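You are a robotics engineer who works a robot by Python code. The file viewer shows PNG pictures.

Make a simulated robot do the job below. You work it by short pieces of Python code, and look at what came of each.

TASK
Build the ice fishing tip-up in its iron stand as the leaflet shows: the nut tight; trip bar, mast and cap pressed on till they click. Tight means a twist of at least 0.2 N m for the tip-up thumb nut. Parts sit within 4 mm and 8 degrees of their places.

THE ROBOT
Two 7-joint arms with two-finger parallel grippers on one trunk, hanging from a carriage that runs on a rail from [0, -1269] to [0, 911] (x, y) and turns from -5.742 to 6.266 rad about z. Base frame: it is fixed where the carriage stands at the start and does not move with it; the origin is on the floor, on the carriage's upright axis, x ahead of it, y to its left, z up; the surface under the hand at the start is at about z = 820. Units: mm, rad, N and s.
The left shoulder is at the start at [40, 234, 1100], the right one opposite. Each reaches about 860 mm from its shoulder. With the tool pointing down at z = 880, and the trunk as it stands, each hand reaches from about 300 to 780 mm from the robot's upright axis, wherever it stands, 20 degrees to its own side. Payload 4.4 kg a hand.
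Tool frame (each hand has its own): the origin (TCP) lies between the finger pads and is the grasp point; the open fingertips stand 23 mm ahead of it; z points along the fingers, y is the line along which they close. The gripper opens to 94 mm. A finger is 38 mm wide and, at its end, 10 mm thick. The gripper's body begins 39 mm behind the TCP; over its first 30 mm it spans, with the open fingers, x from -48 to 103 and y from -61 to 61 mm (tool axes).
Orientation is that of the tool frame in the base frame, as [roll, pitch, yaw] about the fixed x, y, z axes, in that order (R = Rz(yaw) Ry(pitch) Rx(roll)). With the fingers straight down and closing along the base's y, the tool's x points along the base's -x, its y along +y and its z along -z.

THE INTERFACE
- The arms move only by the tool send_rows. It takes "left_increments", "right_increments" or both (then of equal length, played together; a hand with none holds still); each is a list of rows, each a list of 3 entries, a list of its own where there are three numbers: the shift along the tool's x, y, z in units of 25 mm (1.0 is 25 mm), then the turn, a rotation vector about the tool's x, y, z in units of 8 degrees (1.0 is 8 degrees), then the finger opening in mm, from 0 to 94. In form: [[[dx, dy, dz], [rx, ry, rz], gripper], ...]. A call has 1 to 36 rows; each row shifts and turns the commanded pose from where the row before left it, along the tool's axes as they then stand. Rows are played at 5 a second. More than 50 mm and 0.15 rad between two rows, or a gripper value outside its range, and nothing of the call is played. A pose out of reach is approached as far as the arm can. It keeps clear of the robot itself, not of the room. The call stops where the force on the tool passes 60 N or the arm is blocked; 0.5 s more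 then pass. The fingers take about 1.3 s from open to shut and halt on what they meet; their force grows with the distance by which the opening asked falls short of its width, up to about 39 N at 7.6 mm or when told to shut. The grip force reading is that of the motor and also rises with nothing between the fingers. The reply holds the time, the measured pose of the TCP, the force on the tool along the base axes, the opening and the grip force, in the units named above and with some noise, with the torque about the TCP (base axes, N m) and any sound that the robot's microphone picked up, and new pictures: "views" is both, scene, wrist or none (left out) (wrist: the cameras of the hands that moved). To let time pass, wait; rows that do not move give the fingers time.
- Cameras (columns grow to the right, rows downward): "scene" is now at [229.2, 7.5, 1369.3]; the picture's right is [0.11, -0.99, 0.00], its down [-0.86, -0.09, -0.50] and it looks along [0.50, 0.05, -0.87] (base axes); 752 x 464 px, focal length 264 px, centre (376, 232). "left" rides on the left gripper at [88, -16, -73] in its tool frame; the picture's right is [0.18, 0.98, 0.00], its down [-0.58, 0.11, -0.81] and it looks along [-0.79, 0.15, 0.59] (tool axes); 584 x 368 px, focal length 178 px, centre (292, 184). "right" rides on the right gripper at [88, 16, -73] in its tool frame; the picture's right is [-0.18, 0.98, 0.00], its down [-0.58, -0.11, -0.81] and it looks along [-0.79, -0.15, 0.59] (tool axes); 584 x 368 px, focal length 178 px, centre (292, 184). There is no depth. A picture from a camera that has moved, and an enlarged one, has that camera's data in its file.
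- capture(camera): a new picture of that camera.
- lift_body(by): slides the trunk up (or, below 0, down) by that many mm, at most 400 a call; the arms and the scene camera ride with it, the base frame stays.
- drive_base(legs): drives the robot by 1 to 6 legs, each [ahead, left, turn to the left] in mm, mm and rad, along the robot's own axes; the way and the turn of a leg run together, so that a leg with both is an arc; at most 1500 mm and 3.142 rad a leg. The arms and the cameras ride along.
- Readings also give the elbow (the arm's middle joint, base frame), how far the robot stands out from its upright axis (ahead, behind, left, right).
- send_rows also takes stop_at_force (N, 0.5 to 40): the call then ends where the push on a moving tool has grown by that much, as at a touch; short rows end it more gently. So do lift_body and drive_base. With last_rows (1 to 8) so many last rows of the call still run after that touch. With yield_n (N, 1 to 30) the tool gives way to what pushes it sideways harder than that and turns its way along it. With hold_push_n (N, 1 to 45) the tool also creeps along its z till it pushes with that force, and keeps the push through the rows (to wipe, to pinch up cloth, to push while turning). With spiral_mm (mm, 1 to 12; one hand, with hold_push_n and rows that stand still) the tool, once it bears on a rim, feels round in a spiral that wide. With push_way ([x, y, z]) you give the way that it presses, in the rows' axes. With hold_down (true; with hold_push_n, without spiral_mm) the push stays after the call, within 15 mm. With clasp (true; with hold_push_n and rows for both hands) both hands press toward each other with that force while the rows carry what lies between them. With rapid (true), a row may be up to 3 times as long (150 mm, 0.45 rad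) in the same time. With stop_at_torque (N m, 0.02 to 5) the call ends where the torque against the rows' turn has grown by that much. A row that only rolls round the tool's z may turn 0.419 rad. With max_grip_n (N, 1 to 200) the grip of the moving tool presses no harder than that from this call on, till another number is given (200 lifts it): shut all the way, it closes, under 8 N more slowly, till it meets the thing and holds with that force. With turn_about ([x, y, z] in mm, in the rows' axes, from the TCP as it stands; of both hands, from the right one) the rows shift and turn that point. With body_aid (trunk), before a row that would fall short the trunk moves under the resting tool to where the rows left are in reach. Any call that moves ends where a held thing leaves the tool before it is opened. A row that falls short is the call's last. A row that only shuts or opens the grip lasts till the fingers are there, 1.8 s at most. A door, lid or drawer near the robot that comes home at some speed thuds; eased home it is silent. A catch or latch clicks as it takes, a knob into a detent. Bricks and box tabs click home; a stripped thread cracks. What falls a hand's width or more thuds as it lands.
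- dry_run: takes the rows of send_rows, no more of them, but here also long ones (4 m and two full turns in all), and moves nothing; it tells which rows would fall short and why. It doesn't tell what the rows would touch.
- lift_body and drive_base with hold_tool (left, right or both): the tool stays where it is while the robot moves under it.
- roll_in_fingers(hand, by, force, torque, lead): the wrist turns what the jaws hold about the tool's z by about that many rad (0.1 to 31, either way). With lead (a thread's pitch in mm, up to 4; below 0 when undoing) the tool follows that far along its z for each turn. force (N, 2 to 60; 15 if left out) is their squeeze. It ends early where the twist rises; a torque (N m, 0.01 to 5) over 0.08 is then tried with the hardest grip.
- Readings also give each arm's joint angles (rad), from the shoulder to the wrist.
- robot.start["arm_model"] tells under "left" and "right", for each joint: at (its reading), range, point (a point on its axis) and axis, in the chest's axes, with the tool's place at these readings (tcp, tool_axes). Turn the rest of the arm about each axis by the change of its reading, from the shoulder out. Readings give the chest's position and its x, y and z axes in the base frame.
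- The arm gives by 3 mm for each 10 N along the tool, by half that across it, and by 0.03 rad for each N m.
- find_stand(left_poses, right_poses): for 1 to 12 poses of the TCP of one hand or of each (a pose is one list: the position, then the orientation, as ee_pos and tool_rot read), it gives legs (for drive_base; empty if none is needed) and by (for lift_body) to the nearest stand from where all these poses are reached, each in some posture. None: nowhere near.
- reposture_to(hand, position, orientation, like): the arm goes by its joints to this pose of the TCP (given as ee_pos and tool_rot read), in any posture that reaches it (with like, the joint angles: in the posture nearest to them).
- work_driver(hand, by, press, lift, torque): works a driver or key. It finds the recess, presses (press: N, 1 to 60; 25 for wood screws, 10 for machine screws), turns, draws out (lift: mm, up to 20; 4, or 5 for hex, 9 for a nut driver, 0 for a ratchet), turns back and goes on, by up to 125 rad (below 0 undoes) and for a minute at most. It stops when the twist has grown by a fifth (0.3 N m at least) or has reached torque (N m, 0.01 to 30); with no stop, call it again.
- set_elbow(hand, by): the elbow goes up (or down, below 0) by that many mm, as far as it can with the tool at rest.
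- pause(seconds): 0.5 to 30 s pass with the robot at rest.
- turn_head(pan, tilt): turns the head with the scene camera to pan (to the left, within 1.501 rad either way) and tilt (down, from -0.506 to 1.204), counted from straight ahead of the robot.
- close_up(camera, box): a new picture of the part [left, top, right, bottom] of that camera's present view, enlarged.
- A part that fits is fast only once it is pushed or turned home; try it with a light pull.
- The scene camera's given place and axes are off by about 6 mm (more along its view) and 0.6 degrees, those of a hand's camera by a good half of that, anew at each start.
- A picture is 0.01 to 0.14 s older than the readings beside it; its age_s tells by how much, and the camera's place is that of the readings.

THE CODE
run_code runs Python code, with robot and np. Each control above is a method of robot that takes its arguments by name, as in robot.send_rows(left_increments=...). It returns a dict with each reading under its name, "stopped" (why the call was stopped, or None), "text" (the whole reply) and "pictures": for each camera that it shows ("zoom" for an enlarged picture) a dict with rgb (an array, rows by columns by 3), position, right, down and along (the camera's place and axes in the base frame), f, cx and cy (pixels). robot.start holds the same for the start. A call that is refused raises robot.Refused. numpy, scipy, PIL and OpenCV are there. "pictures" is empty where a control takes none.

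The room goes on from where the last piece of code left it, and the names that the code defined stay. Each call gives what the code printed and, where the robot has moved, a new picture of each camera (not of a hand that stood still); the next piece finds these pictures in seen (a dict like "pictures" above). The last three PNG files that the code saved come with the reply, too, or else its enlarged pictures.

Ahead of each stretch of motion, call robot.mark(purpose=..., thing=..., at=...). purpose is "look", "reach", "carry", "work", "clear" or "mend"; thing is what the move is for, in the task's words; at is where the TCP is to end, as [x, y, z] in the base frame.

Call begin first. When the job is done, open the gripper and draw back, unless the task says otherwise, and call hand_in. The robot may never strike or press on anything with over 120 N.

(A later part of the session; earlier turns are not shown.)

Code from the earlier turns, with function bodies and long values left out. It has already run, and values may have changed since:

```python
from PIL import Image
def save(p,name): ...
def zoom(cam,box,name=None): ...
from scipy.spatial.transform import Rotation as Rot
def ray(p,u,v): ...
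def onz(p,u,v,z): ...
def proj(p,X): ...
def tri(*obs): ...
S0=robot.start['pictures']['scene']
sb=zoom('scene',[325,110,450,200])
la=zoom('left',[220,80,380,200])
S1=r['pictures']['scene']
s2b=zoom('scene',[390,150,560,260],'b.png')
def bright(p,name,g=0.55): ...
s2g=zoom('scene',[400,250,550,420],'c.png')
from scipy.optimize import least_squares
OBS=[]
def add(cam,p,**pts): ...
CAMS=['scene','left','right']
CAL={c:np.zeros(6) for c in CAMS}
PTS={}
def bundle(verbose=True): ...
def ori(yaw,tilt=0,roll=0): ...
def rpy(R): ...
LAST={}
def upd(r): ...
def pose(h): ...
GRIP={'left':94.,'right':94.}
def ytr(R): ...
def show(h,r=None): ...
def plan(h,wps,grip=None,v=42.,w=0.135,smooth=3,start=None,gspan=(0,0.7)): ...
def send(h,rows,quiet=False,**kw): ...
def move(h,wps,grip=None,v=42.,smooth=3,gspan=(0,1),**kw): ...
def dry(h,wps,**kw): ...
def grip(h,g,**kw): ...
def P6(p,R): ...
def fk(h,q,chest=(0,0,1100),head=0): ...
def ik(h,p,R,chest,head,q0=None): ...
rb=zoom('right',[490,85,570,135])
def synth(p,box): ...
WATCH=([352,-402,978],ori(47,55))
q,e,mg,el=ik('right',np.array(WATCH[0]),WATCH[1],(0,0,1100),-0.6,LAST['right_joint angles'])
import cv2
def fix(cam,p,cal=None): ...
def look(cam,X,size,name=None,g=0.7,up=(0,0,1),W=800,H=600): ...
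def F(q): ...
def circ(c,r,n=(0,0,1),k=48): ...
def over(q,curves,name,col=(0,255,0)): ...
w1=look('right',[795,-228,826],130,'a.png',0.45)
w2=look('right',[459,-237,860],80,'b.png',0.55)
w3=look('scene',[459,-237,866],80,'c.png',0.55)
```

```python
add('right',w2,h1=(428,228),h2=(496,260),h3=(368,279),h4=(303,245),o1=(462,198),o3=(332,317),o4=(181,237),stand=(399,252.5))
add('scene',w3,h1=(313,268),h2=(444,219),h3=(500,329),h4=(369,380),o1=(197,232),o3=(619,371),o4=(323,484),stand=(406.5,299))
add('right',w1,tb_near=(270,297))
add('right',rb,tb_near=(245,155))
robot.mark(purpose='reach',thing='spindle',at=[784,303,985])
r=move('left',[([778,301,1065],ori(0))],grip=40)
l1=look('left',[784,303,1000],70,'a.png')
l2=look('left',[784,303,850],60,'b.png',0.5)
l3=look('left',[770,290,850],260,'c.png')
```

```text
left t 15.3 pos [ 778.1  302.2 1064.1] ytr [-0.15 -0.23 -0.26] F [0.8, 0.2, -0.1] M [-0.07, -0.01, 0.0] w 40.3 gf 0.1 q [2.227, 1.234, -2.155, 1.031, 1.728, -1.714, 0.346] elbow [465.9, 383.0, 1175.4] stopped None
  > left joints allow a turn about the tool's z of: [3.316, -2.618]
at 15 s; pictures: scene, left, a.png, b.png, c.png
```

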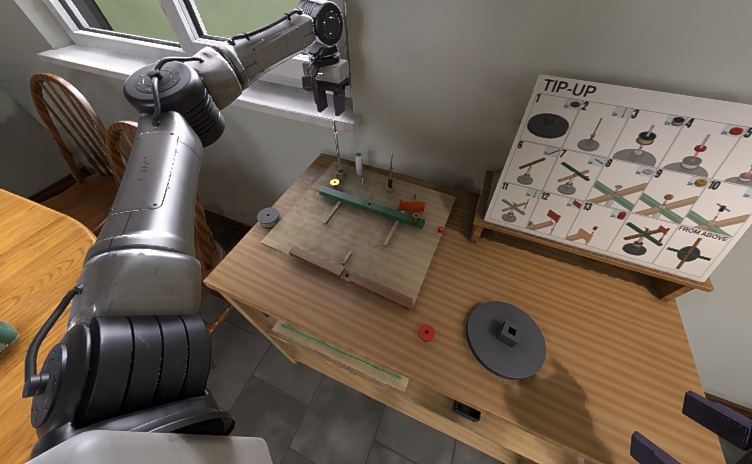

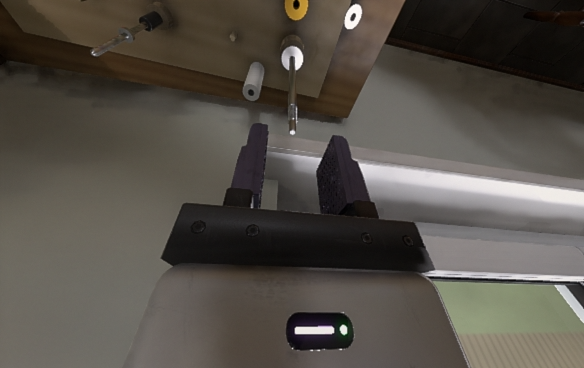

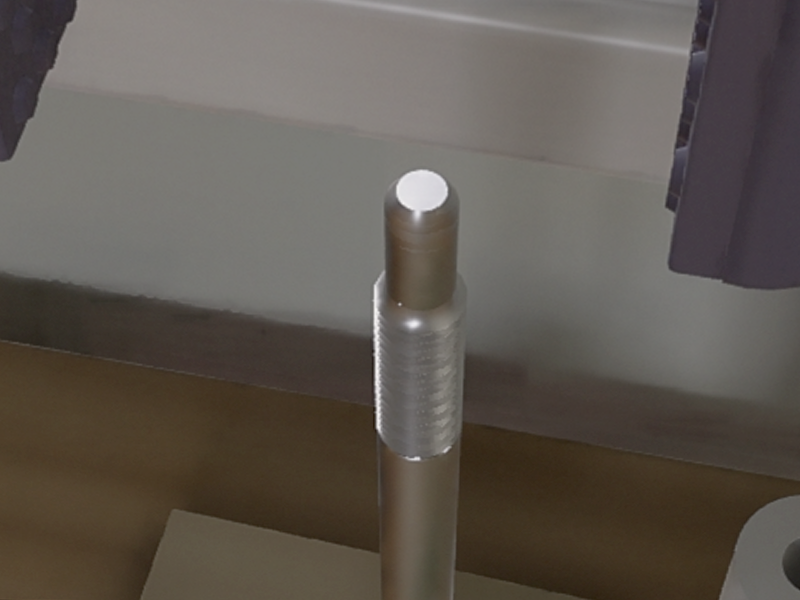

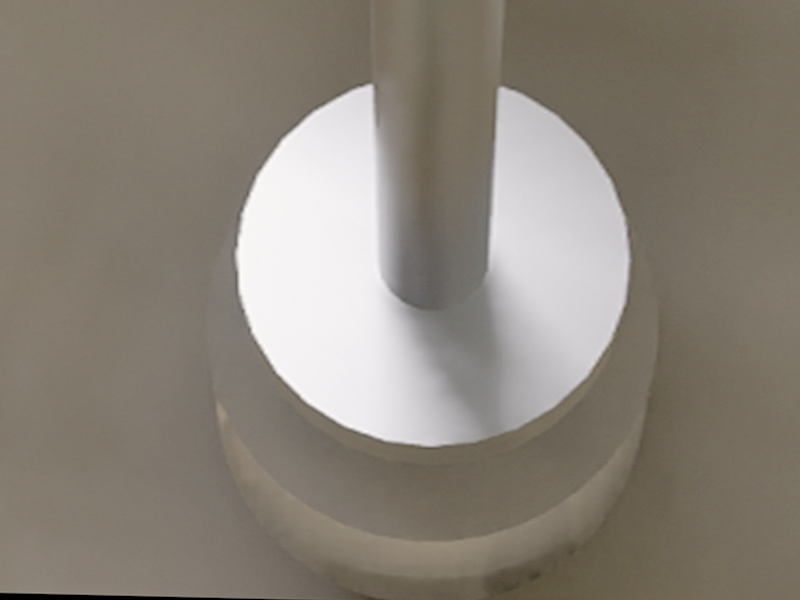

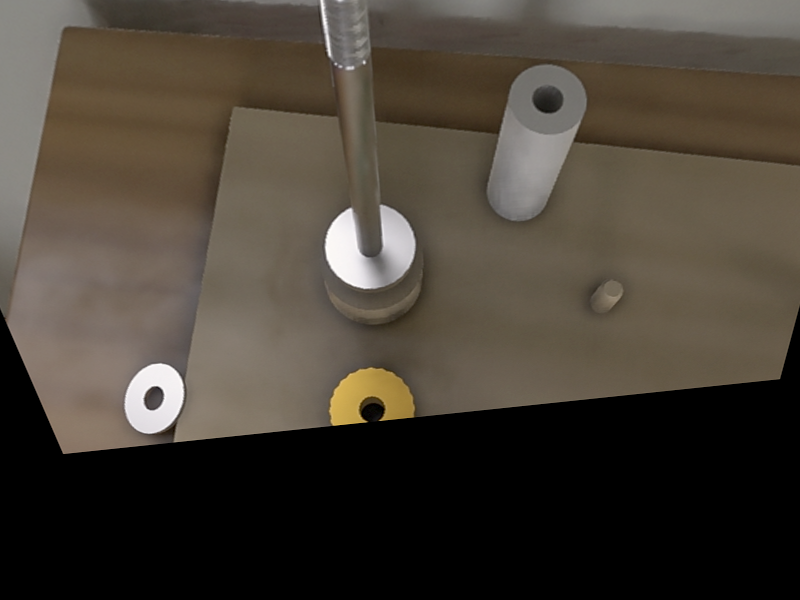

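```python
add('left',l1,sptop=(422,190),bfl=(173,509))
add('left',l2,collar=(433,258))
add('left',l3,tube=(547,99),nut=(372,408),washer=(154,398),tfl=(64,27))
add('scene',synth(S0,[250,130,340,185]),collar=(338,108))
add('left',la,collar=(345,205))
add('scene',s2b,collar=(507,225))
bundle()
p,R=pose('left')
l4=look('left',p+R@[0,0,10],100,'a.png',0.5)
l5=look('left',[775,132,900],190,'b.png')
s4=look('scene',[784,303,1040],190,'c.png',0.5)
```

```text
scene [ 2.28  1.07 -0.42] [0.28 0.24 0.34] sd [0.8  1.42 1.04]
left [0.17 0.85 0.98] [-0.2  -0.57  0.05] sd [1.33 1.43 1.21]
right [ 2.17 -0.71  1.71] [ 0.18 -0.19  0.13] sd [1.13 1.6  1.07]
bfl [849.51 358.86 822.72] sd [1.87 1.48 2.33] res [1.  1.8 0.5 0.8 0.4 0.8]
bfr [825.23 -61.89 829.98] sd [2.63 1.21 2.44] res [0.3 0.4 1.4 0.5 1.3]
bhole [458.21 116.6  840.08] sd [ 5.33  1.95 11.46] res [0.5 0.5]
bnl [467.8  374.54 821.93] sd [ 6.4   8.41 13.6 ] res [0. 0.]
cap [679.93 -51.73 838.98] sd [1.67 0.99 1.93] res [3.3 1.8 2.  2.6 1.2]
collar [785.78 300.78 859.81] sd [1.47 1.23 2.06] res [0.2 0.3 0.7 1.1]
fhole [710.73  71.22 866.32] sd [1.56 0.99 1.7 ] res [0.1 0.1 0.2 0.3 0.2 0.5 0.5]
ftip [731.72   9.89 866.63] sd [1.96 1.05 1.98] res [0.3 0.  0.6 0.1 1. ]
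ghole [677.04 154.04 853.99] sd [1.53 1.11 1.85] res [0.7 0.2 0.4 0.1 0.3 0.5]
gsock [671.06  18.55 869.96] sd [1.43 0.89 1.61] res [0.2 0.3 0.3 0.  0.2 0.9]
h1 [ 467.45 -233.57  865.38] sd [0.96 1.05 1.15] res [0. 0.]
h2 [ 464.28 -247.45  865.54] sd [0.97 1.05 1.15] res [0.1 0.2]
h3 [ 450.5  -244.52  865.57] sd [0.93 1.04 1.14] res [0.1 0.2]
h4 [ 453.53 -230.67  865.49] sd [0.92 1.04 1.14] res [0.  0.1]
leafL [ 677.92 -138.71  914.94] sd [1.85 1.22 1.93] res [0.5 0.1 0.9 0.2]
leafR [ 671.16 -554.    921.76] sd [7.47 8.98 8.01] res [0.8 1.3 0.7]
legL [ 681.04 -131.08  823.25] sd [1.61 0.98 1.83] res [1.7 1.8 1.4 1.7 0.5]
legL2 [ 683.73 -147.33  818.07] sd [1.58 0.95 1.77] res [1.5 0.9 0.8 0.2 0.4]
legLt [ 668.96 -143.91  899.5 ] sd [ 9.49  2.63 10.  ] res [0.1 0.1]
legR [ 673.52 -559.22  828.58] sd [5.96 7.08 7.68] res [0.6 0.9 0.6]
legR2 [ 679.49 -552.41  822.59] sd [13.26 14.86 15.69] res [0.2 0.2]
mtop [778.03 130.28 960.18] sd [1.8  1.17 1.66] res [0.7 0.3 0.3 0.5 0.4 0.3]
nut [736.82 297.03 839.31] sd [1.27 1.19 1.7 ] res [0.7 0.2 1.1 0.3 0.3 0.8 0.4]
o1 [ 478.02 -226.65  865.33] sd [0.98 1.05 1.16] res [0.1 0.3]
o3 [ 440.16 -251.62  865.34] sd [0.91 1.04 1.14] res [0.  0.1]
o4 [ 446.34 -220.14  865.47] sd [0.9  1.03 1.14] res [0. 0.]
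red [408.22 -90.09 828.44] sd [2.24 1.22 6.04] res [0.1 0.2 0.2]
ristL [ 664.   -117.56  914.66] sd [5.57 1.74 5.81] res [1.3 1.1 0.3]
ristR [ 659.98 -565.98  920.35] sd [6.71 8.56 7.41] res [1.1 1.2 0.4]
sillb [848.63 274.17 948.58] sd [17.4   5.08 12.43] res [0.3 0.8]
sillt [859.91 280.17 969.14] sd [22.43  6.59 14.53] res [0.5 1.3]
spool [543.58 401.   840.21] sd [1.61 2.27 3.02] res [0.5 0.2 0.3 0.3]
sptop [ 785.78  301.73 1015.32] sd [1.88 1.36 1.8 ] res [1.1 0.2 0.9 0.5 0.7 0.1]
stand [ 459.01 -239.01  865.5 ] sd [0.71 0.81 1.11] res [0.3 0.1 0.3 0.  0.1]
tb_near [ 753.2  -227.8   833.75] sd [4.22 2.27 2.38] res [0.2 0.3]
tfl [885.56 432.62 811.73] sd [2.38 1.91 2.88] res [0.7 0.4 0.4 0.9 0.1]
tube [821.3  251.19 897.35] sd [1.47 1.19 1.7 ] res [1.  0.5 1.  0.2 0.3 0.2]
washer [737.92 372.82 822.44] sd [1.31 1.35 1.91] res [0.6 0.3 0.4 0.4 0.6 0.1]
at 15 s; pictures: a.png, b.png, c.png
```

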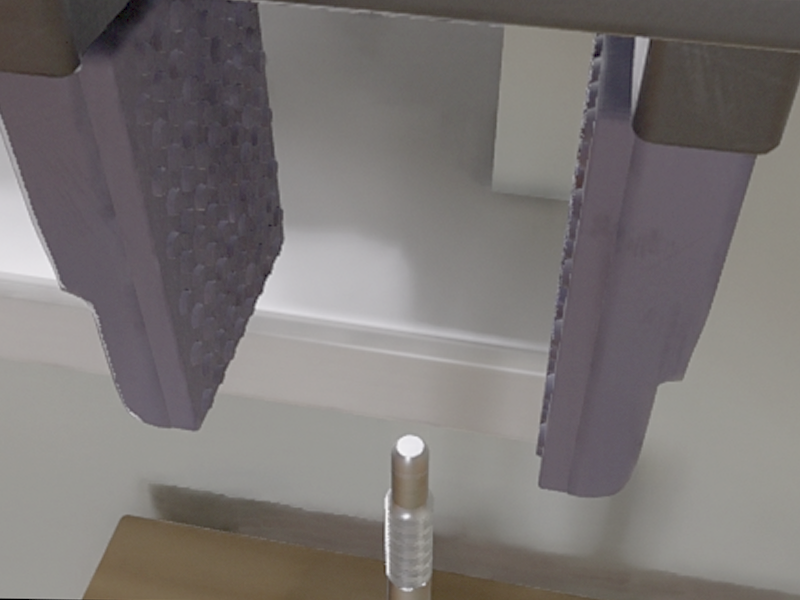

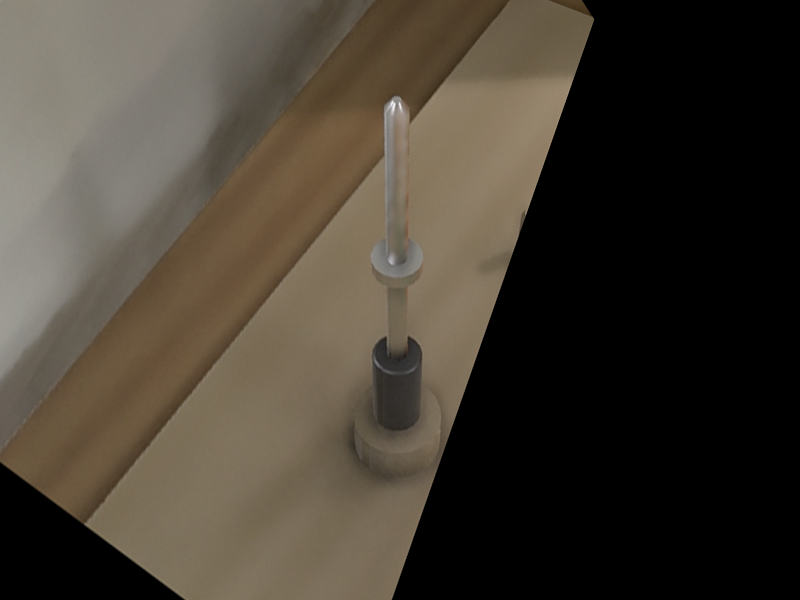

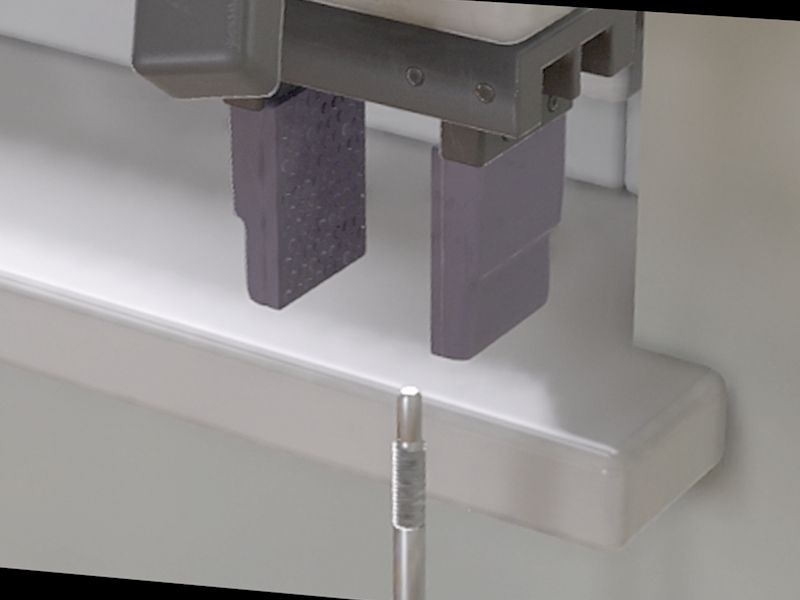

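```python
FOBS=[]
def addf(q,h,**pts):
    # keys: np (near,+y) nm (near,-y) fp, fm
    for k,(u,v) in pts.items():
        FOBS.append((q['cam'],{a:b for a,b in q.items() if a!='rgb'},pose(h),LAST[h+'_gripper_width'],1 if k[0]=='n' else -1,1 if k[1]=='p' else -1,u,v))
FG=np.array([18.,0.5,22.5])
def bundle(verbose=True,only=None):
    from collections import Counter
    cnt=Counter(o[2] for o in OBS)
    names=sorted(n for n in cnt if cnt[n]>1)
    X0=[tri(*[(fix(o[0],o[1]),o[3],o[4]) for o in OBS if o[2]==n])[0] for n in names]
    sig=np.array([[4,4,6,.007,.007,.007],[2.2,2.2,3.5,.004,.004,.004],[2.2,2.2,3.5,.004,.004,.004]])
    obs=[o for o in OBS if o[2] in names]
    al=[(o[0],o[1],o[3],o[4]) for o in obs]+[(o[0],o[1],o[6],o[7]) for o in FOBS]
    ci=np.array([CAMS.index(a[0]) for a in al]);O=np.array([a[1]['position'] for a in al]);D=np.array([ray(a[1],a[2],a[3])[1] for a in al])
    RC=np.array([a[1].get('Rc',np.array([a[1]['right'],a[1]['down'],a[1]['along']]).T) for a in al]);pi=np.array([names.index(o[2]) for o in obs])
    def res(x,raw=False):
        cal=x[:18].reshape(3,6)*sig;fg=np.array([18,.5,22.5])+x[18:21]*[1,.5,.5];P=x[21:].reshape(-1,3)
        X=np.vstack([P[pi]]+[o[2][0]+o[2][1]@[o[4]*fg[0],o[5]*(o[3]/2+fg[1]),fg[2]] for o in FOBS])
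        o=O+np.einsum('nij,nj->ni',RC,cal[ci,:3]);d=Rot.from_rotvec(np.einsum('nij,nj->ni',RC,cal[ci,3:])).apply(D)
        w=X-o;dist=np.linalg.norm(w,axis=1);e=w-d*(w*d).sum(1)[:,None]
        if raw: return cal,fg,P,np.linalg.norm(e,axis=1)
        return np.concatenate([(e/np.hypot(0.2,dist*0.0015)[:,None]).ravel(),x[:21]])
    s=least_squares(res,np.concatenate([np.zeros(21)]+X0),loss='soft_l1',f_scale=2)
    cal,fg,P,rw=res(s.x,True);FG[:]=fg
    for i,c in enumerate(CAMS): CAL[c]=cal[i]
    PTS.update(dict(zip(names,P)))
    sd_=np.sqrt(np.diag(np.linalg.pinv(s.jac.T@s.jac)))
    if verbose:
        for i,c in enumerate(CAMS): print(c,cal[i,:3],np.degrees(cal[i,3:]),'sd',sd_[6*i:6*i+3]*sig[i,:3])
        print('finger',fg,np.round(rw[len(obs):],1))
        for i,n in enumerate(names):
            if only is None or n in only: print(n,P[i],'sd',sd_[21+3*i:24+3*i],'res',np.round(rw[:len(obs)][pi==i],1))
addf(l4,'left',np=(198,430),fp=(283,246),nm=(540,487))
addf(s4,'left',np=(278,309),fp=(366,259),nm=(432,354))
add('scene',s4,sptop=(411,390),sillb=(622,549),sillt=(620,458))
add('left',l5,mtop=(396,99))
OBS[:]=[o for o in OBS if o[2] not in('cap','legL','ristL','ristR')]
bundle(only=['sptop','collar','stand','tube','nut','washer','mtop','spool','sillb','sillt','red','ghole','bfl','tfl'])
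```

```text
scene [ 2.19  2.52 -0.35] [0.36 0.22 0.32] sd [0.81 1.13 0.59]
left [-0.64 -1.58 -0.41] [-0.41 -0.49  0.1 ] sd [0.25 0.47 1.  ]
right [ 1.89 -1.65  1.31] [ 0.15 -0.08  0.15] sd [1.06 1.44 0.93]
finger [18.16  0.85 22.35] [0.3 0.1 0.1 0.7 1.8 1.1]
bfl [847.05 357.97 824.45] sd [1.52 0.92 1.98] res [1.2 1.8 0.4 0.6 0.5 0.9]
collar [783.6  300.09 861.14] sd [1.07 0.56 1.68] res [0.2 0.5 0.7 1.1]
ghole [675.2  153.85 855.05] sd [1.19 0.61 1.53] res [0.4 0.  0.4 0.1 0.3 0.5]
mtop [774.96 129.6  962.01] sd [0.87 0.51 1.  ] res [0.3 0.3 1.  0.7 0.4 0.2 0.5]
nut [735.04 296.44 840.43] sd [0.93 0.56 1.33] res [0.6 0.2 1.3 0.4 0.2 0.9 0.5]
red [407.63 -89.87 828.27] sd [2.17 1.12 5.83] res [0.1 0.2 0.2]
sillb [843.73 272.86 951.13] sd [5.78 1.99 4.1 ] res [0.4 0.7 0.6]
sillt [849.79 277.38 974.63] sd [6.18 2.13 4.01] res [0.8 1.1 1.2]
spool [542.01 399.84 841.44] sd [1.32 1.8  2.71] res [0.6 0.1 0.2 0.3]
sptop [ 782.15  300.44 1016.75] sd [1.13 0.41 1.25] res [0.8 0.3 0.8 0.6 0.7 0.2 0.9]
stand [ 458.75 -238.77  864.71] sd [0.61 0.55 0.9 ] res [0.4 0.5 0.2 0.1 0.2]
tfl [882.83 431.36 813.81] sd [2.04 1.43 2.53] res [1.1 0.4 0.1 1.  0.2]
tube [818.81 250.72 898.57] sd [1.03 0.48 1.29] res [0.8 0.5 1.1 0.1 0.3 0.1]
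washer [736.18 371.97 823.55] sd [0.97 0.73 1.52] res [0.1 0.3 0.5 0.4 0.8 0.2]
at 15 s; pictures: none, as the robot has not moved
```

```python
robot.mark(purpose='reach',thing='spindle',at=[782.5,300.3,990])
r=move('left',[([782.5,300.3,1040],ori(0)),([782.5,300.3,990],ori(0))],v=20,smooth=2)
r=grip('left',0)
```

```text
left t 16.9 pos [782.2 298.4 990.2] ytr [0.21 0.23 0.15] F [0.8, -0.5, 0.4] M [0.01, 0.03, 0.0] w 40.3 gf 0.1 q [2.077, 1.274, -2.143, 1.086, 1.733, -1.557, 0.377] elbow [467.6, 388.8, 1152.1] stopped None
  > left joints allow a turn about the tool's z of: [3.316, -2.618]
left t 17.8 pos [783.3 299.3 991.3] ytr [0.32 0.11 0.44] F [0.3, -0.5, 0.0] M [-0.07, 0.02, 0.01] w 7.3 gf 38.3 q [2.077, 1.271, -2.145, 1.084, 1.73, -1.564, 0.377] elbow [469.7, 386.8, 1151.8] stopped None
  > left joints allow a turn about the tool's z of: [3.316, -2.618]
at 18 s; pictures: scene, left
```

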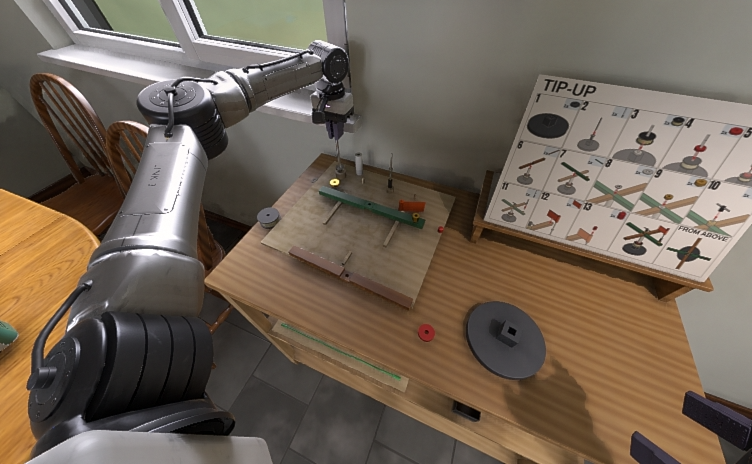

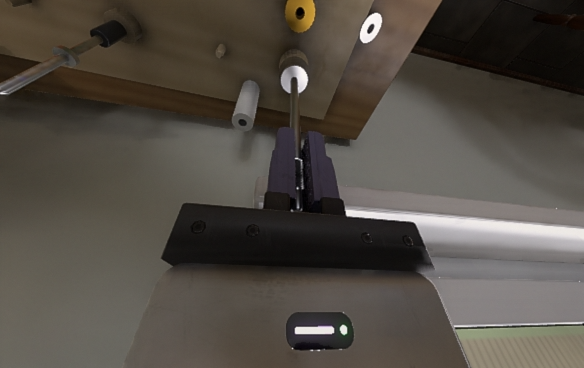

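```python
l6=look('left',PTS['washer'],50,'a.png',1.0)
l7=look('left',[770,280,860],220)
CMD={'left':(np.array([782.6,299.0,990.8]),ori(.2,.2,.28)),'right':(np.array([351.4,-402.5,978.1]),ori(46.95,54.9,-.1))}
def integ(p,R,rows):
    for d,rv,g in rows:
        p=p+R@np.array(d)*25;R=R@Rot.from_rotvec(np.radians(np.array(rv)*8)).as_matrix()
    return p,R
def send(h,rows,quiet=False,**kw):
    for i in range(0,len(rows),36):
        r=upd(robot.send_rows(**{h+'_increments':rows[i:i+36]},**kw))
        GRIP[h]=rows[i:i+36][-1][2]
        CMD[h]=integ(*CMD[h],rows[i:i+36])
        if r['stopped'] or 'hold_push_n' in kw or 'yield_n' in kw or np.linalg.norm(CMD[h][0]-pose(h)[0])>4: CMD[h]=pose(h)
        if r['stopped']: break
    if not quiet:
        show(h);print('   meas-cmd',pose(h)[0]-CMD[h][0],np.degrees(Rot.from_matrix(pose(h)[1]@CMD[h][1].T).as_rotvec()))
    return r
def move(h,wps,grip=None,v=42.,smooth=3,gspan=(0,1),**kw):
    rows,path=plan(h,wps,grip,v,smooth=smooth,gspan=gspan,start=CMD[h])
    return send(h,rows,**kw)
def show(h,r=None):
    p,R=pose(h)
    print(h,'t',LAST['time'],'pos',p,'ytr',ytr(R),'F',LAST[h+'_ft_force'],'M',LAST[h+'_moment'],'w',LAST[h+'_gripper_width'],'gf',LAST[h+'_grip_force'],'q',np.round(LAST[h+'_joint angles'],2),'stopped',LAST['stopped'])
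    for l in LAST['text'].split('\n'):
        if (not l.startswith(('time','left_','right_','trunk','robot x','stands out','chest','head pan')) or 'mean' in l) and 'joints allow' not in l: print('  >',l)
robot.mark(purpose='carry',thing='spindle',at=[458.8,-238.8,1000])
r=move('left',[([782.8,299.6,1030],ori(0),14),([770,280,1070],ori(0)),([470,-215,1065],ori(-12)),([458.8,-238.8,1042],ori(-12),25)])
p,R=pose('left')
w4=look('right',p+R@[0,0,158],90,'b.png',0.55)
s5=look('scene',p+R@[0,0,158],80,'c.png',0.55)
```

```text
left t 22.8 pos [ 458.3 -237.8 1043.9] ytr [-12.01  -0.06  -0.09] F [0.7, 0.1, -1.4] M [-0.02, 0.02, -0.03] w 7.3 gf 38.6 q [ 2.03  0.4  -1.9   1.69  1.98 -1.4   1.57] stopped None
   meas-cmd [-0.5  1.   1.9] [-0.08  0.08 -0.01]
at 23 s; pictures: scene, left, a.png, b.png, c.png
```

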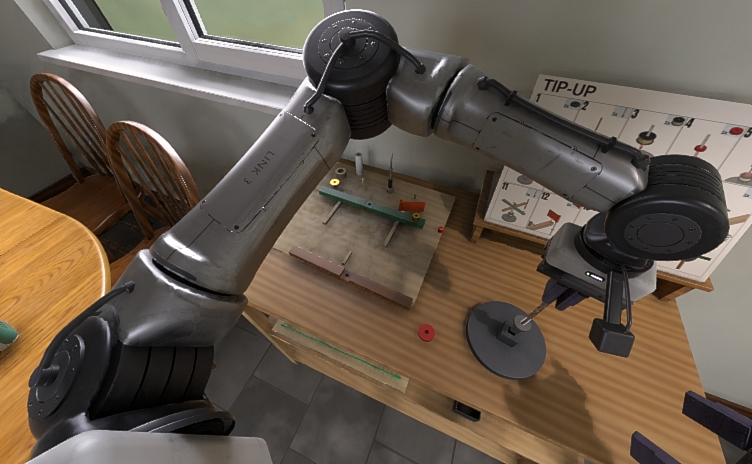

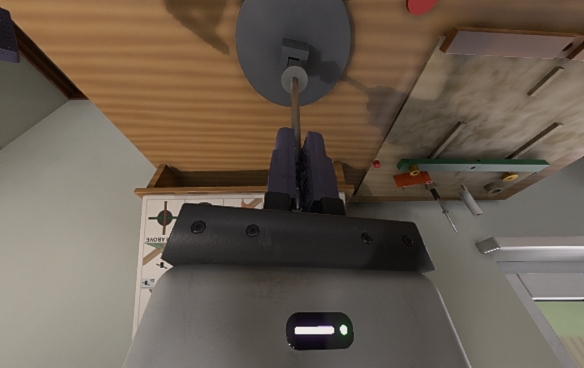

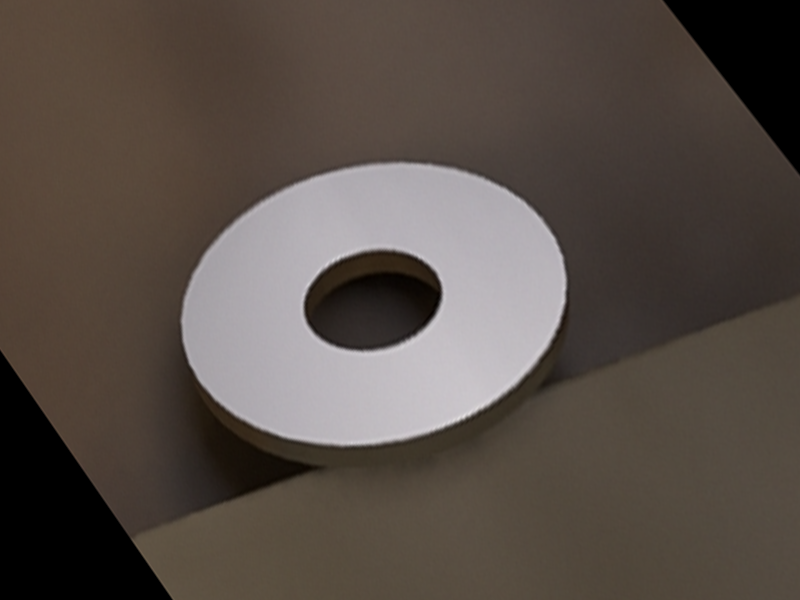

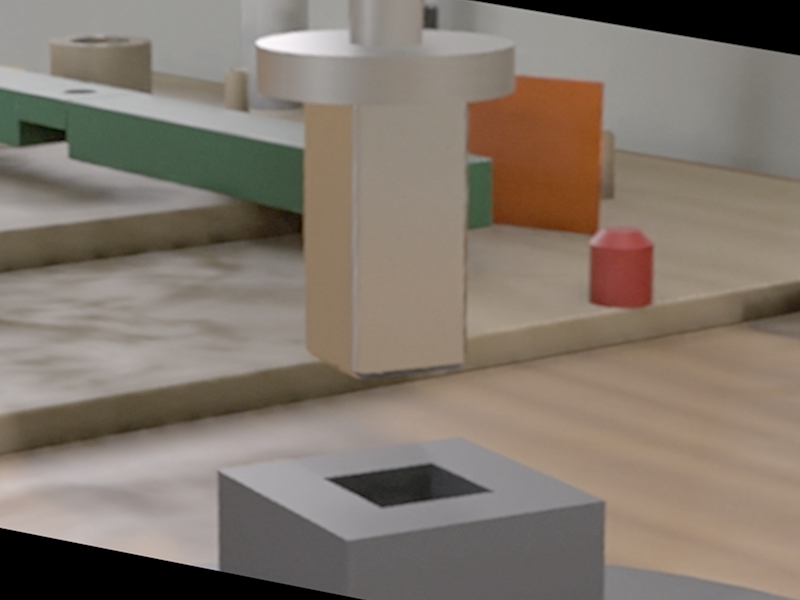

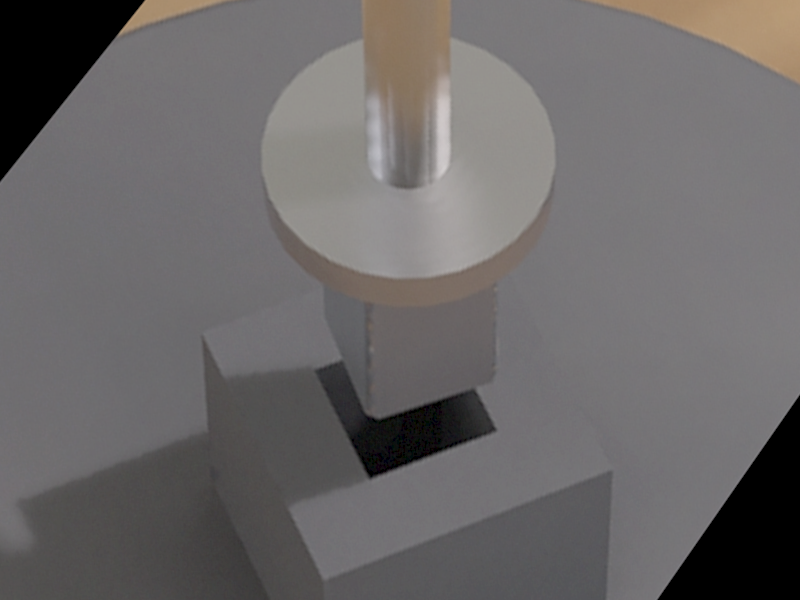

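```python
def sq(c,a,yaw,z):
    t=np.radians(yaw+45+90*np.arange(5));return np.c_[c[0]+a/2**.5*np.cos(t),c[1]+a/2**.5*np.sin(t),np.full(5,z)]
H=np.array([PTS[k] for k in('h1','h2','h3','h4')]);HC=H.mean(0)
d=PTS['o4']-PTS['o3'];d2=PTS['o1']-PTS['o4'];print('hole',HC,np.degrees(np.arctan2(d[1],d[0]))-90,np.degrees(np.arctan2(d2[1],d2[0])),np.linalg.norm(H[0]-H[1]))
def f(x):
    c=sq(x[:2],x[3],x[2],x[4]) # 0:+33,1:+123,2:-147,3:-57
    a=proj(F(w4),c);b=proj(F(s5),c)
    return [a[1,0]-305,a[2,0]-355,a[3,0]-467,a[2,1]-378,b[0,0]-322,b[1,0]-368,b[2,0]-497,b[1,1]-420]
s=least_squares(f,[459,-238,-12,13.5,880]);print(s.x,s.fun)
col=tri((F(w4),386,44),(F(s5),408,153));print(col)
p,R=pose('left');print('collar in tool',R.T@(col[0]-p),'foot in tool',R.T@(np.r_[s.x[:2],s.x[4]]-p))
l8=look('left',[459,-238,870],70,'a.png',0.6)
l9=look('left',[690,20,850],200,'b.png',0.7)
l10=look('left',[460,40,835],250,'c.png',0.7)
```

```text
hole [ 458.57 -238.9   864.72] -11.028474219971343 -11.577440498327396 14.2459994922237
[ 456.27 -237.8   -15.38   13.65  879.46] [ 1.23 -0.01  0.87 -1.3   0.73  0.01 -0.6   2.21]
(array([ 456.36, -237.9 ,  914.65]), array([0., 0.]))
collar in tool [  1.75  -0.3  129.25] foot in tool [  1.82  -0.16 164.44]
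at 23 s; pictures: a.png, b.png, c.png
```

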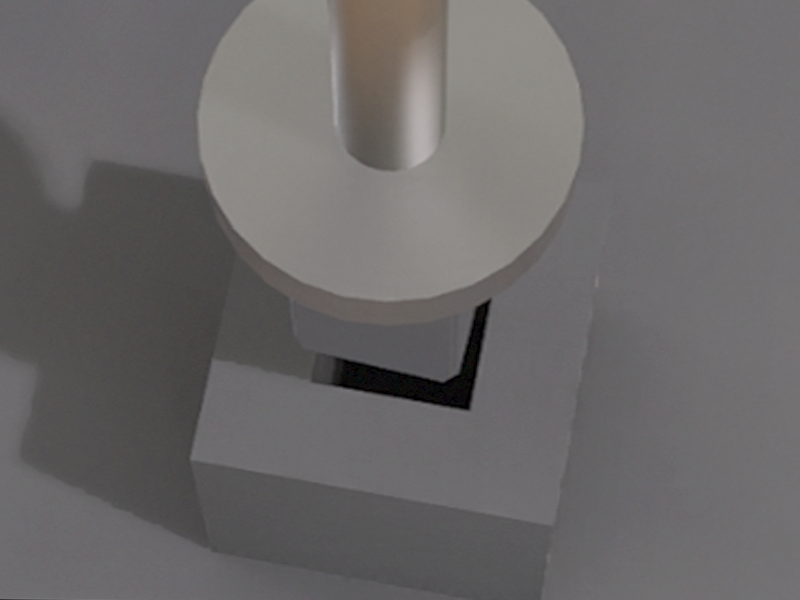

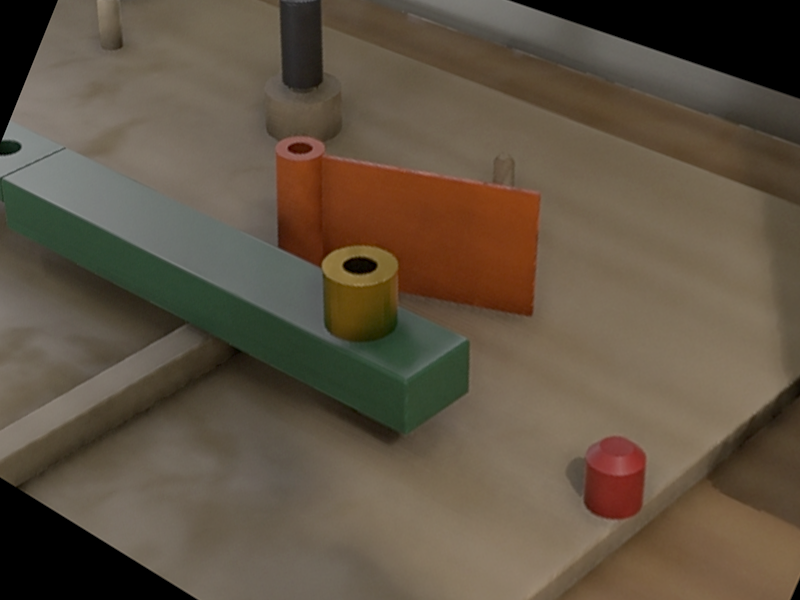

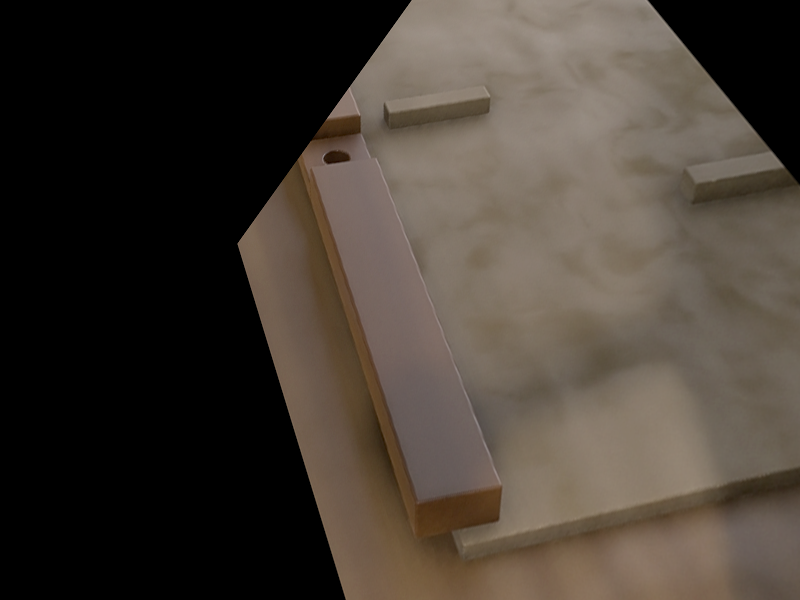

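```python
add('left',l8,o4=(192,459),o3=(554,526),h3=(469,409),h4=(310,382))
add('left',l9,gsock=(360,265),fhole=(300,148),ftip=(540,193),cap=(616,446),ge1=(405,377),ge2=(469,339))
add('left',l10,bhole=(337,157),be1=(415,503),be2=(501,486))
add('right',w4,cap=(621,230),ftip=(604,82),ghole=(79,91))
add('scene',sb,cap=(519,391),ge2=(432,369))
add('scene',s2g,be1=(517,446),be2=(542,426))
r=move('left',[([460.8,-239.4,1031.5],ori(-8))],v=10,smooth=1)
w4=look('right',[459,-238,872],50,'b.png',0.55)
s5=look('scene',[459,-238,872],50,'c.png',0.55)
```

```text
left t 23.7 pos [ 461.2 -238.2 1033. ] ytr [-8.11  0.06 -0.15] F [0.0, -0.4, -0.9] M [-0.01, 0.01, 0.01] w 7.3 gf 38.9 q [ 2.02  0.39 -1.91  1.69  1.97 -1.38  1.64] stopped None
   meas-cmd [0.4 1.2 1.5] [-0.16 -0.04 -0.11]
at 24 s; pictures: scene, left, b.png, c.png
```

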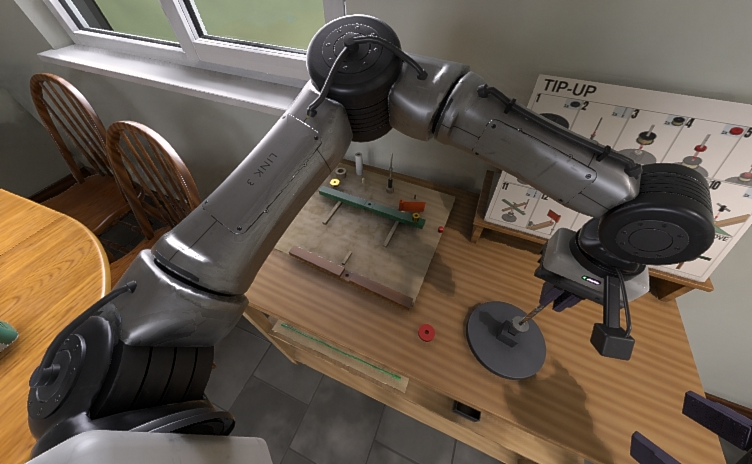

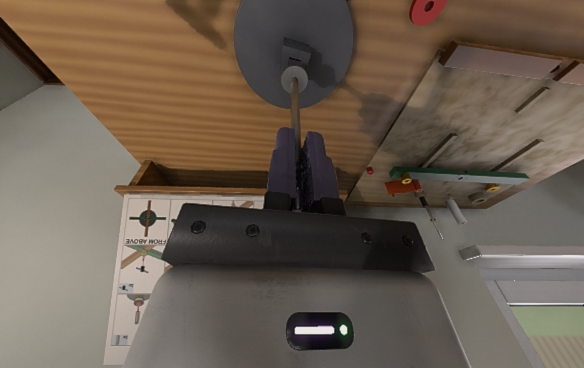

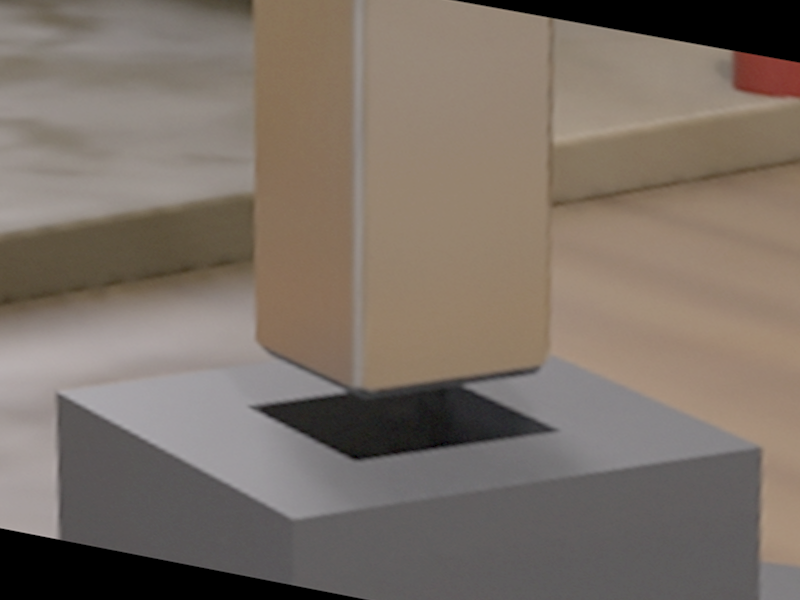

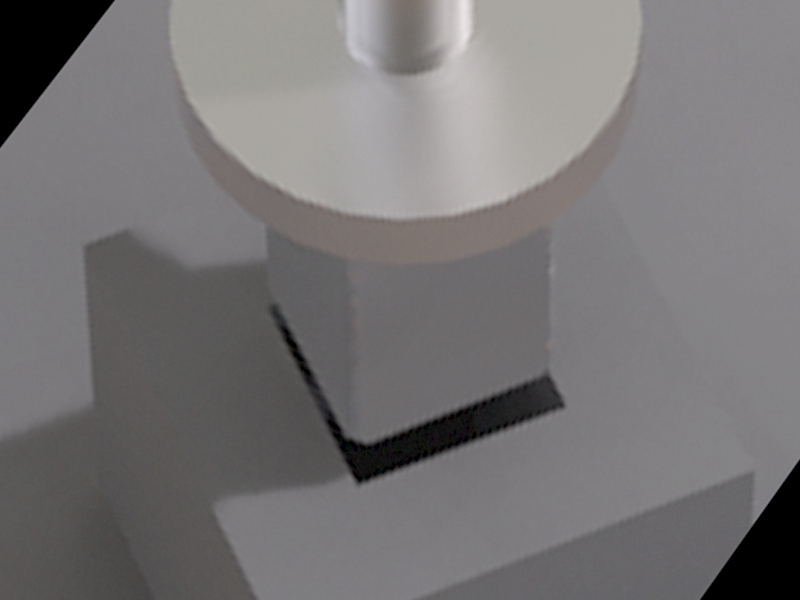

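```python
r=move('left',[([460.7,-239.6,995.5],ori(-8))],v=4,smooth=1,stop_at_force=8)
w4=look('right',[459,-238,872],70,'b.png',0.55)
w5=look('right',[459,-238,1030],300,'c.png',0.6)
```

```text
left t 26.2 pos [ 461.7 -239.4  998.9] ytr [-8.23  0.06 -0.15] F [-0.8, 0.4, 5.1] M [0.08, 0.06, 0.02] w 7.3 gf 39.0 q [ 1.98  0.39 -1.95  1.71  1.93 -1.32  1.66] stopped None
   meas-cmd [1.  0.2 3.4] [-0.16 -0.04 -0.23]
at 26 s; pictures: scene, left, b.png, c.png
```

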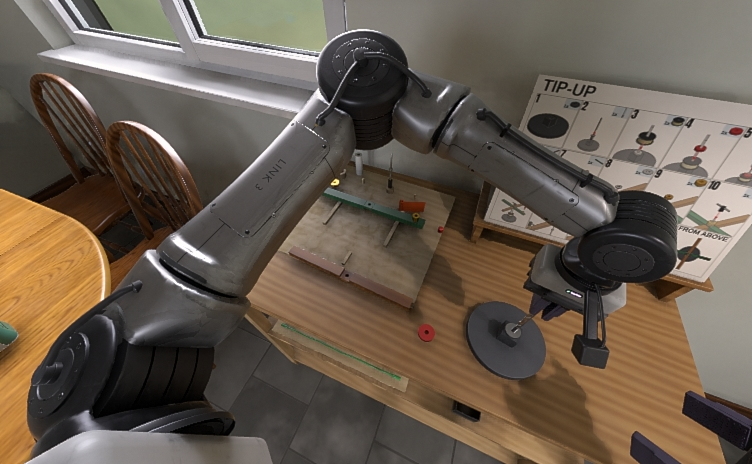

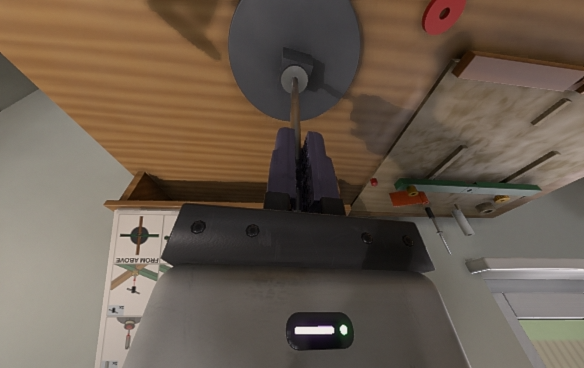

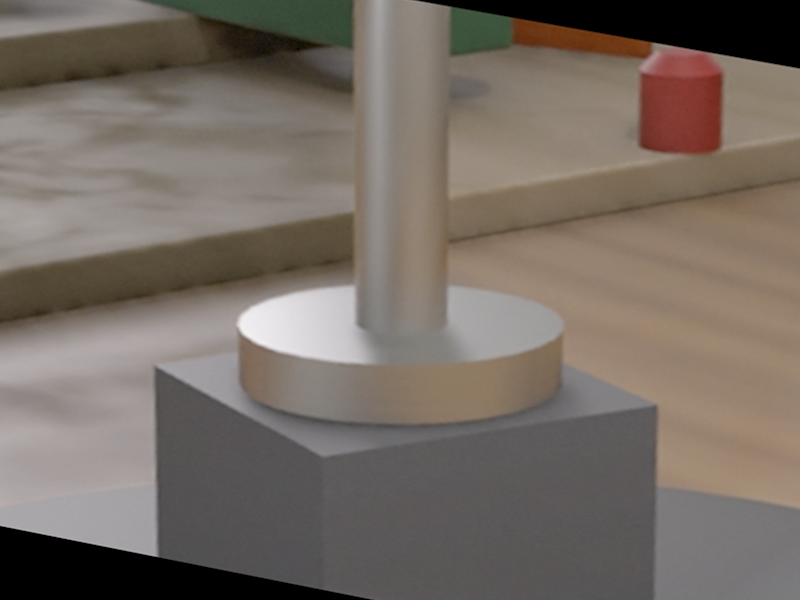

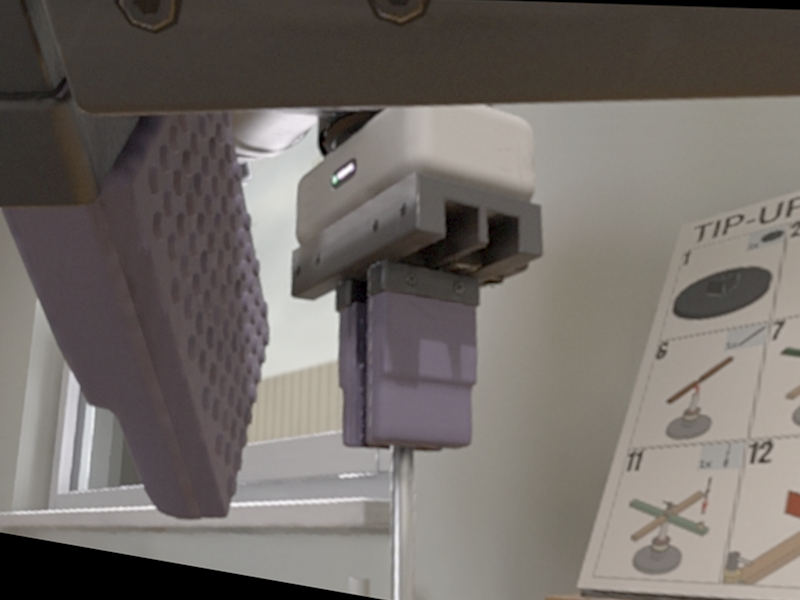

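```python
def intool(q,u,v,h,axis,val,ps=None):
    p,R=pose(h) if ps is None else ps
    o,d=ray(F(q),u,v);o=R.T@(o-p);d=R.T@d
    return o+d*(val-o[axis])/d[axis]
for uv in [(416,174),(416,230),(542,206),(542,256)]: print(intool(w5,*uv,'left',1,-60))
print(intool(w5,291,293,'left',1,60),intool(w5,292,248,'left',1,60))
for uv in [(535,135),(535,190)]: print('body',intool(w5,*uv,'left',1,-52))
for uv in [(378,447),(471,445),(478,305),(385,292)]: print('fing',intool(w5,*uv,'left',1,-14))
s6=look('scene',[459,-238,1070],330,'a.png',0.55)
s7=look('scene',PTS['red'],70,'b.png',0.7)
l11=look('left',PTS['red'],70,'c.png',0.7)
```

```text
[ 34.91 -60.   -51.49]
[ 35.14 -60.   -33.59]
[-14.7  -60.   -51.42]
[-13.54 -60.   -33.83]
[ 20.48  60.   -45.69] [ 20.64  60.   -65.81]
body [-20.48 -52.   -82.06]
body [-19.16 -52.   -60.97]
fing [ 21.01 -14.    25.19]
fing [-17.09 -14.    22.75]
fing [-22.13 -14.   -29.17]
fing [ 18.27 -14.   -28.32]
at 26 s; pictures: a.png, b.png, c.png
```

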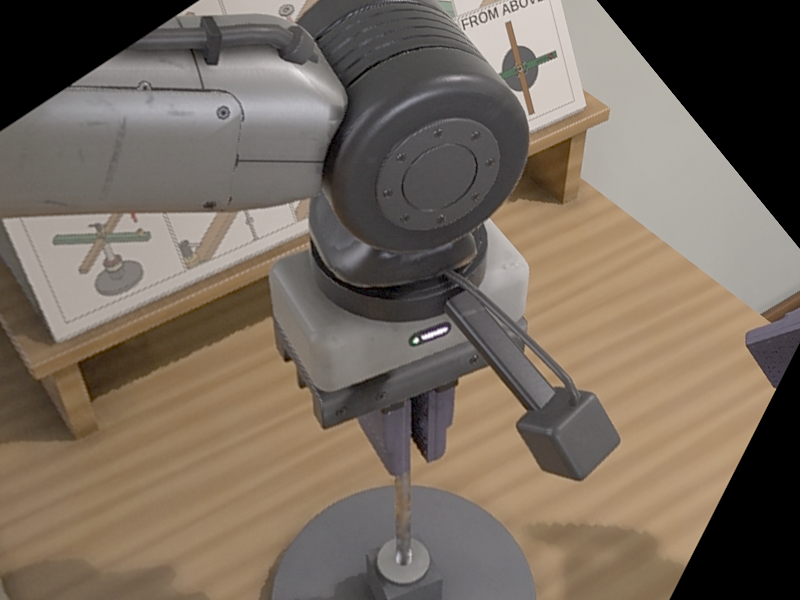

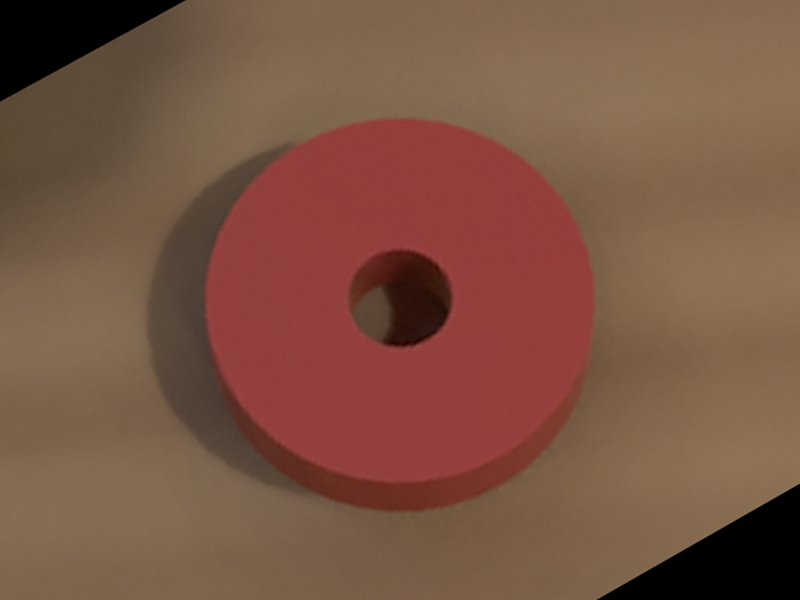

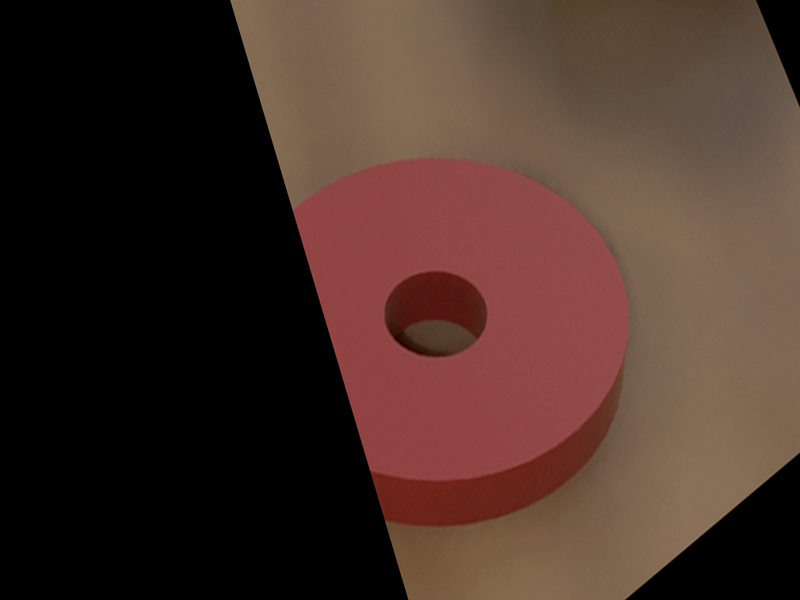

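```python
add('scene',s7,red=(401,298));add('left',l11,red=(436,314))
bundle(only=['spool','red','bfl','tfl','bfr','bhole','be1','be2','cap','gsock','ghole','fhole','ftip','stand','tube'])
sp=PTS['spool'];Rs=ori(20,40);fw=np.array([np.cos(np.radians(20)),np.sin(np.radians(20)),0])
pre=np.r_[sp[:2],915]-18*fw
wps=[([460.7,-239.6,1075],ori(-8),30),([500,150,1040],ori(10,28)),(pre,Rs)]
dry('left',wps)
```

```text
scene [ 2.24  1.65 -0.51] [0.32 0.21 0.3 ] sd [0.77 0.99 0.55]
left [-0.79 -1.58 -0.96] [-0.45 -0.39 -0.02] sd [0.23 0.46 0.73]
right [ 2.23 -1.4   1.31] [ 0.06 -0.09  0.09] sd [0.81 1.19 0.84]
finger [18.22  0.96 22.37] [0.3 0.1 0.1 0.9 1.7 1.1]
be1 [436.78 -41.15 842.46] sd [0.77 0.79 1.43] res [0.2 0.4]
be2 [459.86 -42.92 842.44] sd [0.83 0.81 1.46] res [0.2 0.7]
bfl [846.56 357.98 825.1 ] sd [1.44 0.91 1.93] res [1.  2.3 0.4 0.7 0.4 0.9]
bfr [824.35 -61.28 830.69] sd [2.26 0.8  2.15] res [0.2 0.4 1.5 0.6 1.3]
bhole [460.79 117.77 833.71] sd [0.85 0.86 1.44] res [0.7 0.7 0. ]
cap [679.78 -50.25 843.89] sd [1.21 0.85 1.13] res [0.4 0.6 0.1]
fhole [709.43  71.4  867.35] sd [0.91 0.51 1.04] res [0.3 0.2 0.4 0.4 0.1 0.6 0.5 0.2]
ftip [732.24  10.31 866.08] sd [1.02 0.62 1.06] res [0.2 0.9 0.4 0.3 1.1 0.9 0.2]
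ghole [675.51 153.98 855.14] sd [0.83 0.55 1.08] res [0.5 0.1 0.5 0.3 0.4 0.6 0.3]
gsock [670.32  18.67 870.41] sd [0.85 0.5  0.99] res [0.5 0.7 0.2 0.3 0.3 1.1 0.6]
red [409.68 -90.26 825.22] sd [0.6  0.47 1.13] res [0.6 0.8 0.3 0.4 0.5]
spool [541.04 398.62 843.5 ] sd [1.14 1.65 2.45] res [0.4 0.1 0.3 0.3]
stand [ 458.9  -238.66  865.36] sd [0.57 0.51 0.84] res [0.3 0.3 0.2 0.1 0.2]
tfl [882.11 431.41 814.49] sd [1.97 1.41 2.48] res [0.7 0.4 0.3 0.7 0.3]
tube [818.7  250.83 898.98] sd [0.88 0.46 1.18] res [0.7 0.6 1.3 0.3 0.3 0.1]
22 rows: left hand would fall short: row 14, 15, 16, 17, 18, 19, 21 (row 14: joint 4 at its end (1 is at the shoulder); short by 30.0 mm and 0.035 rad; another posture of the arm reaches the last pose; with body_aid the robot looks for a place from which the rows are in reach)
at 26 s; pictures: scene
```

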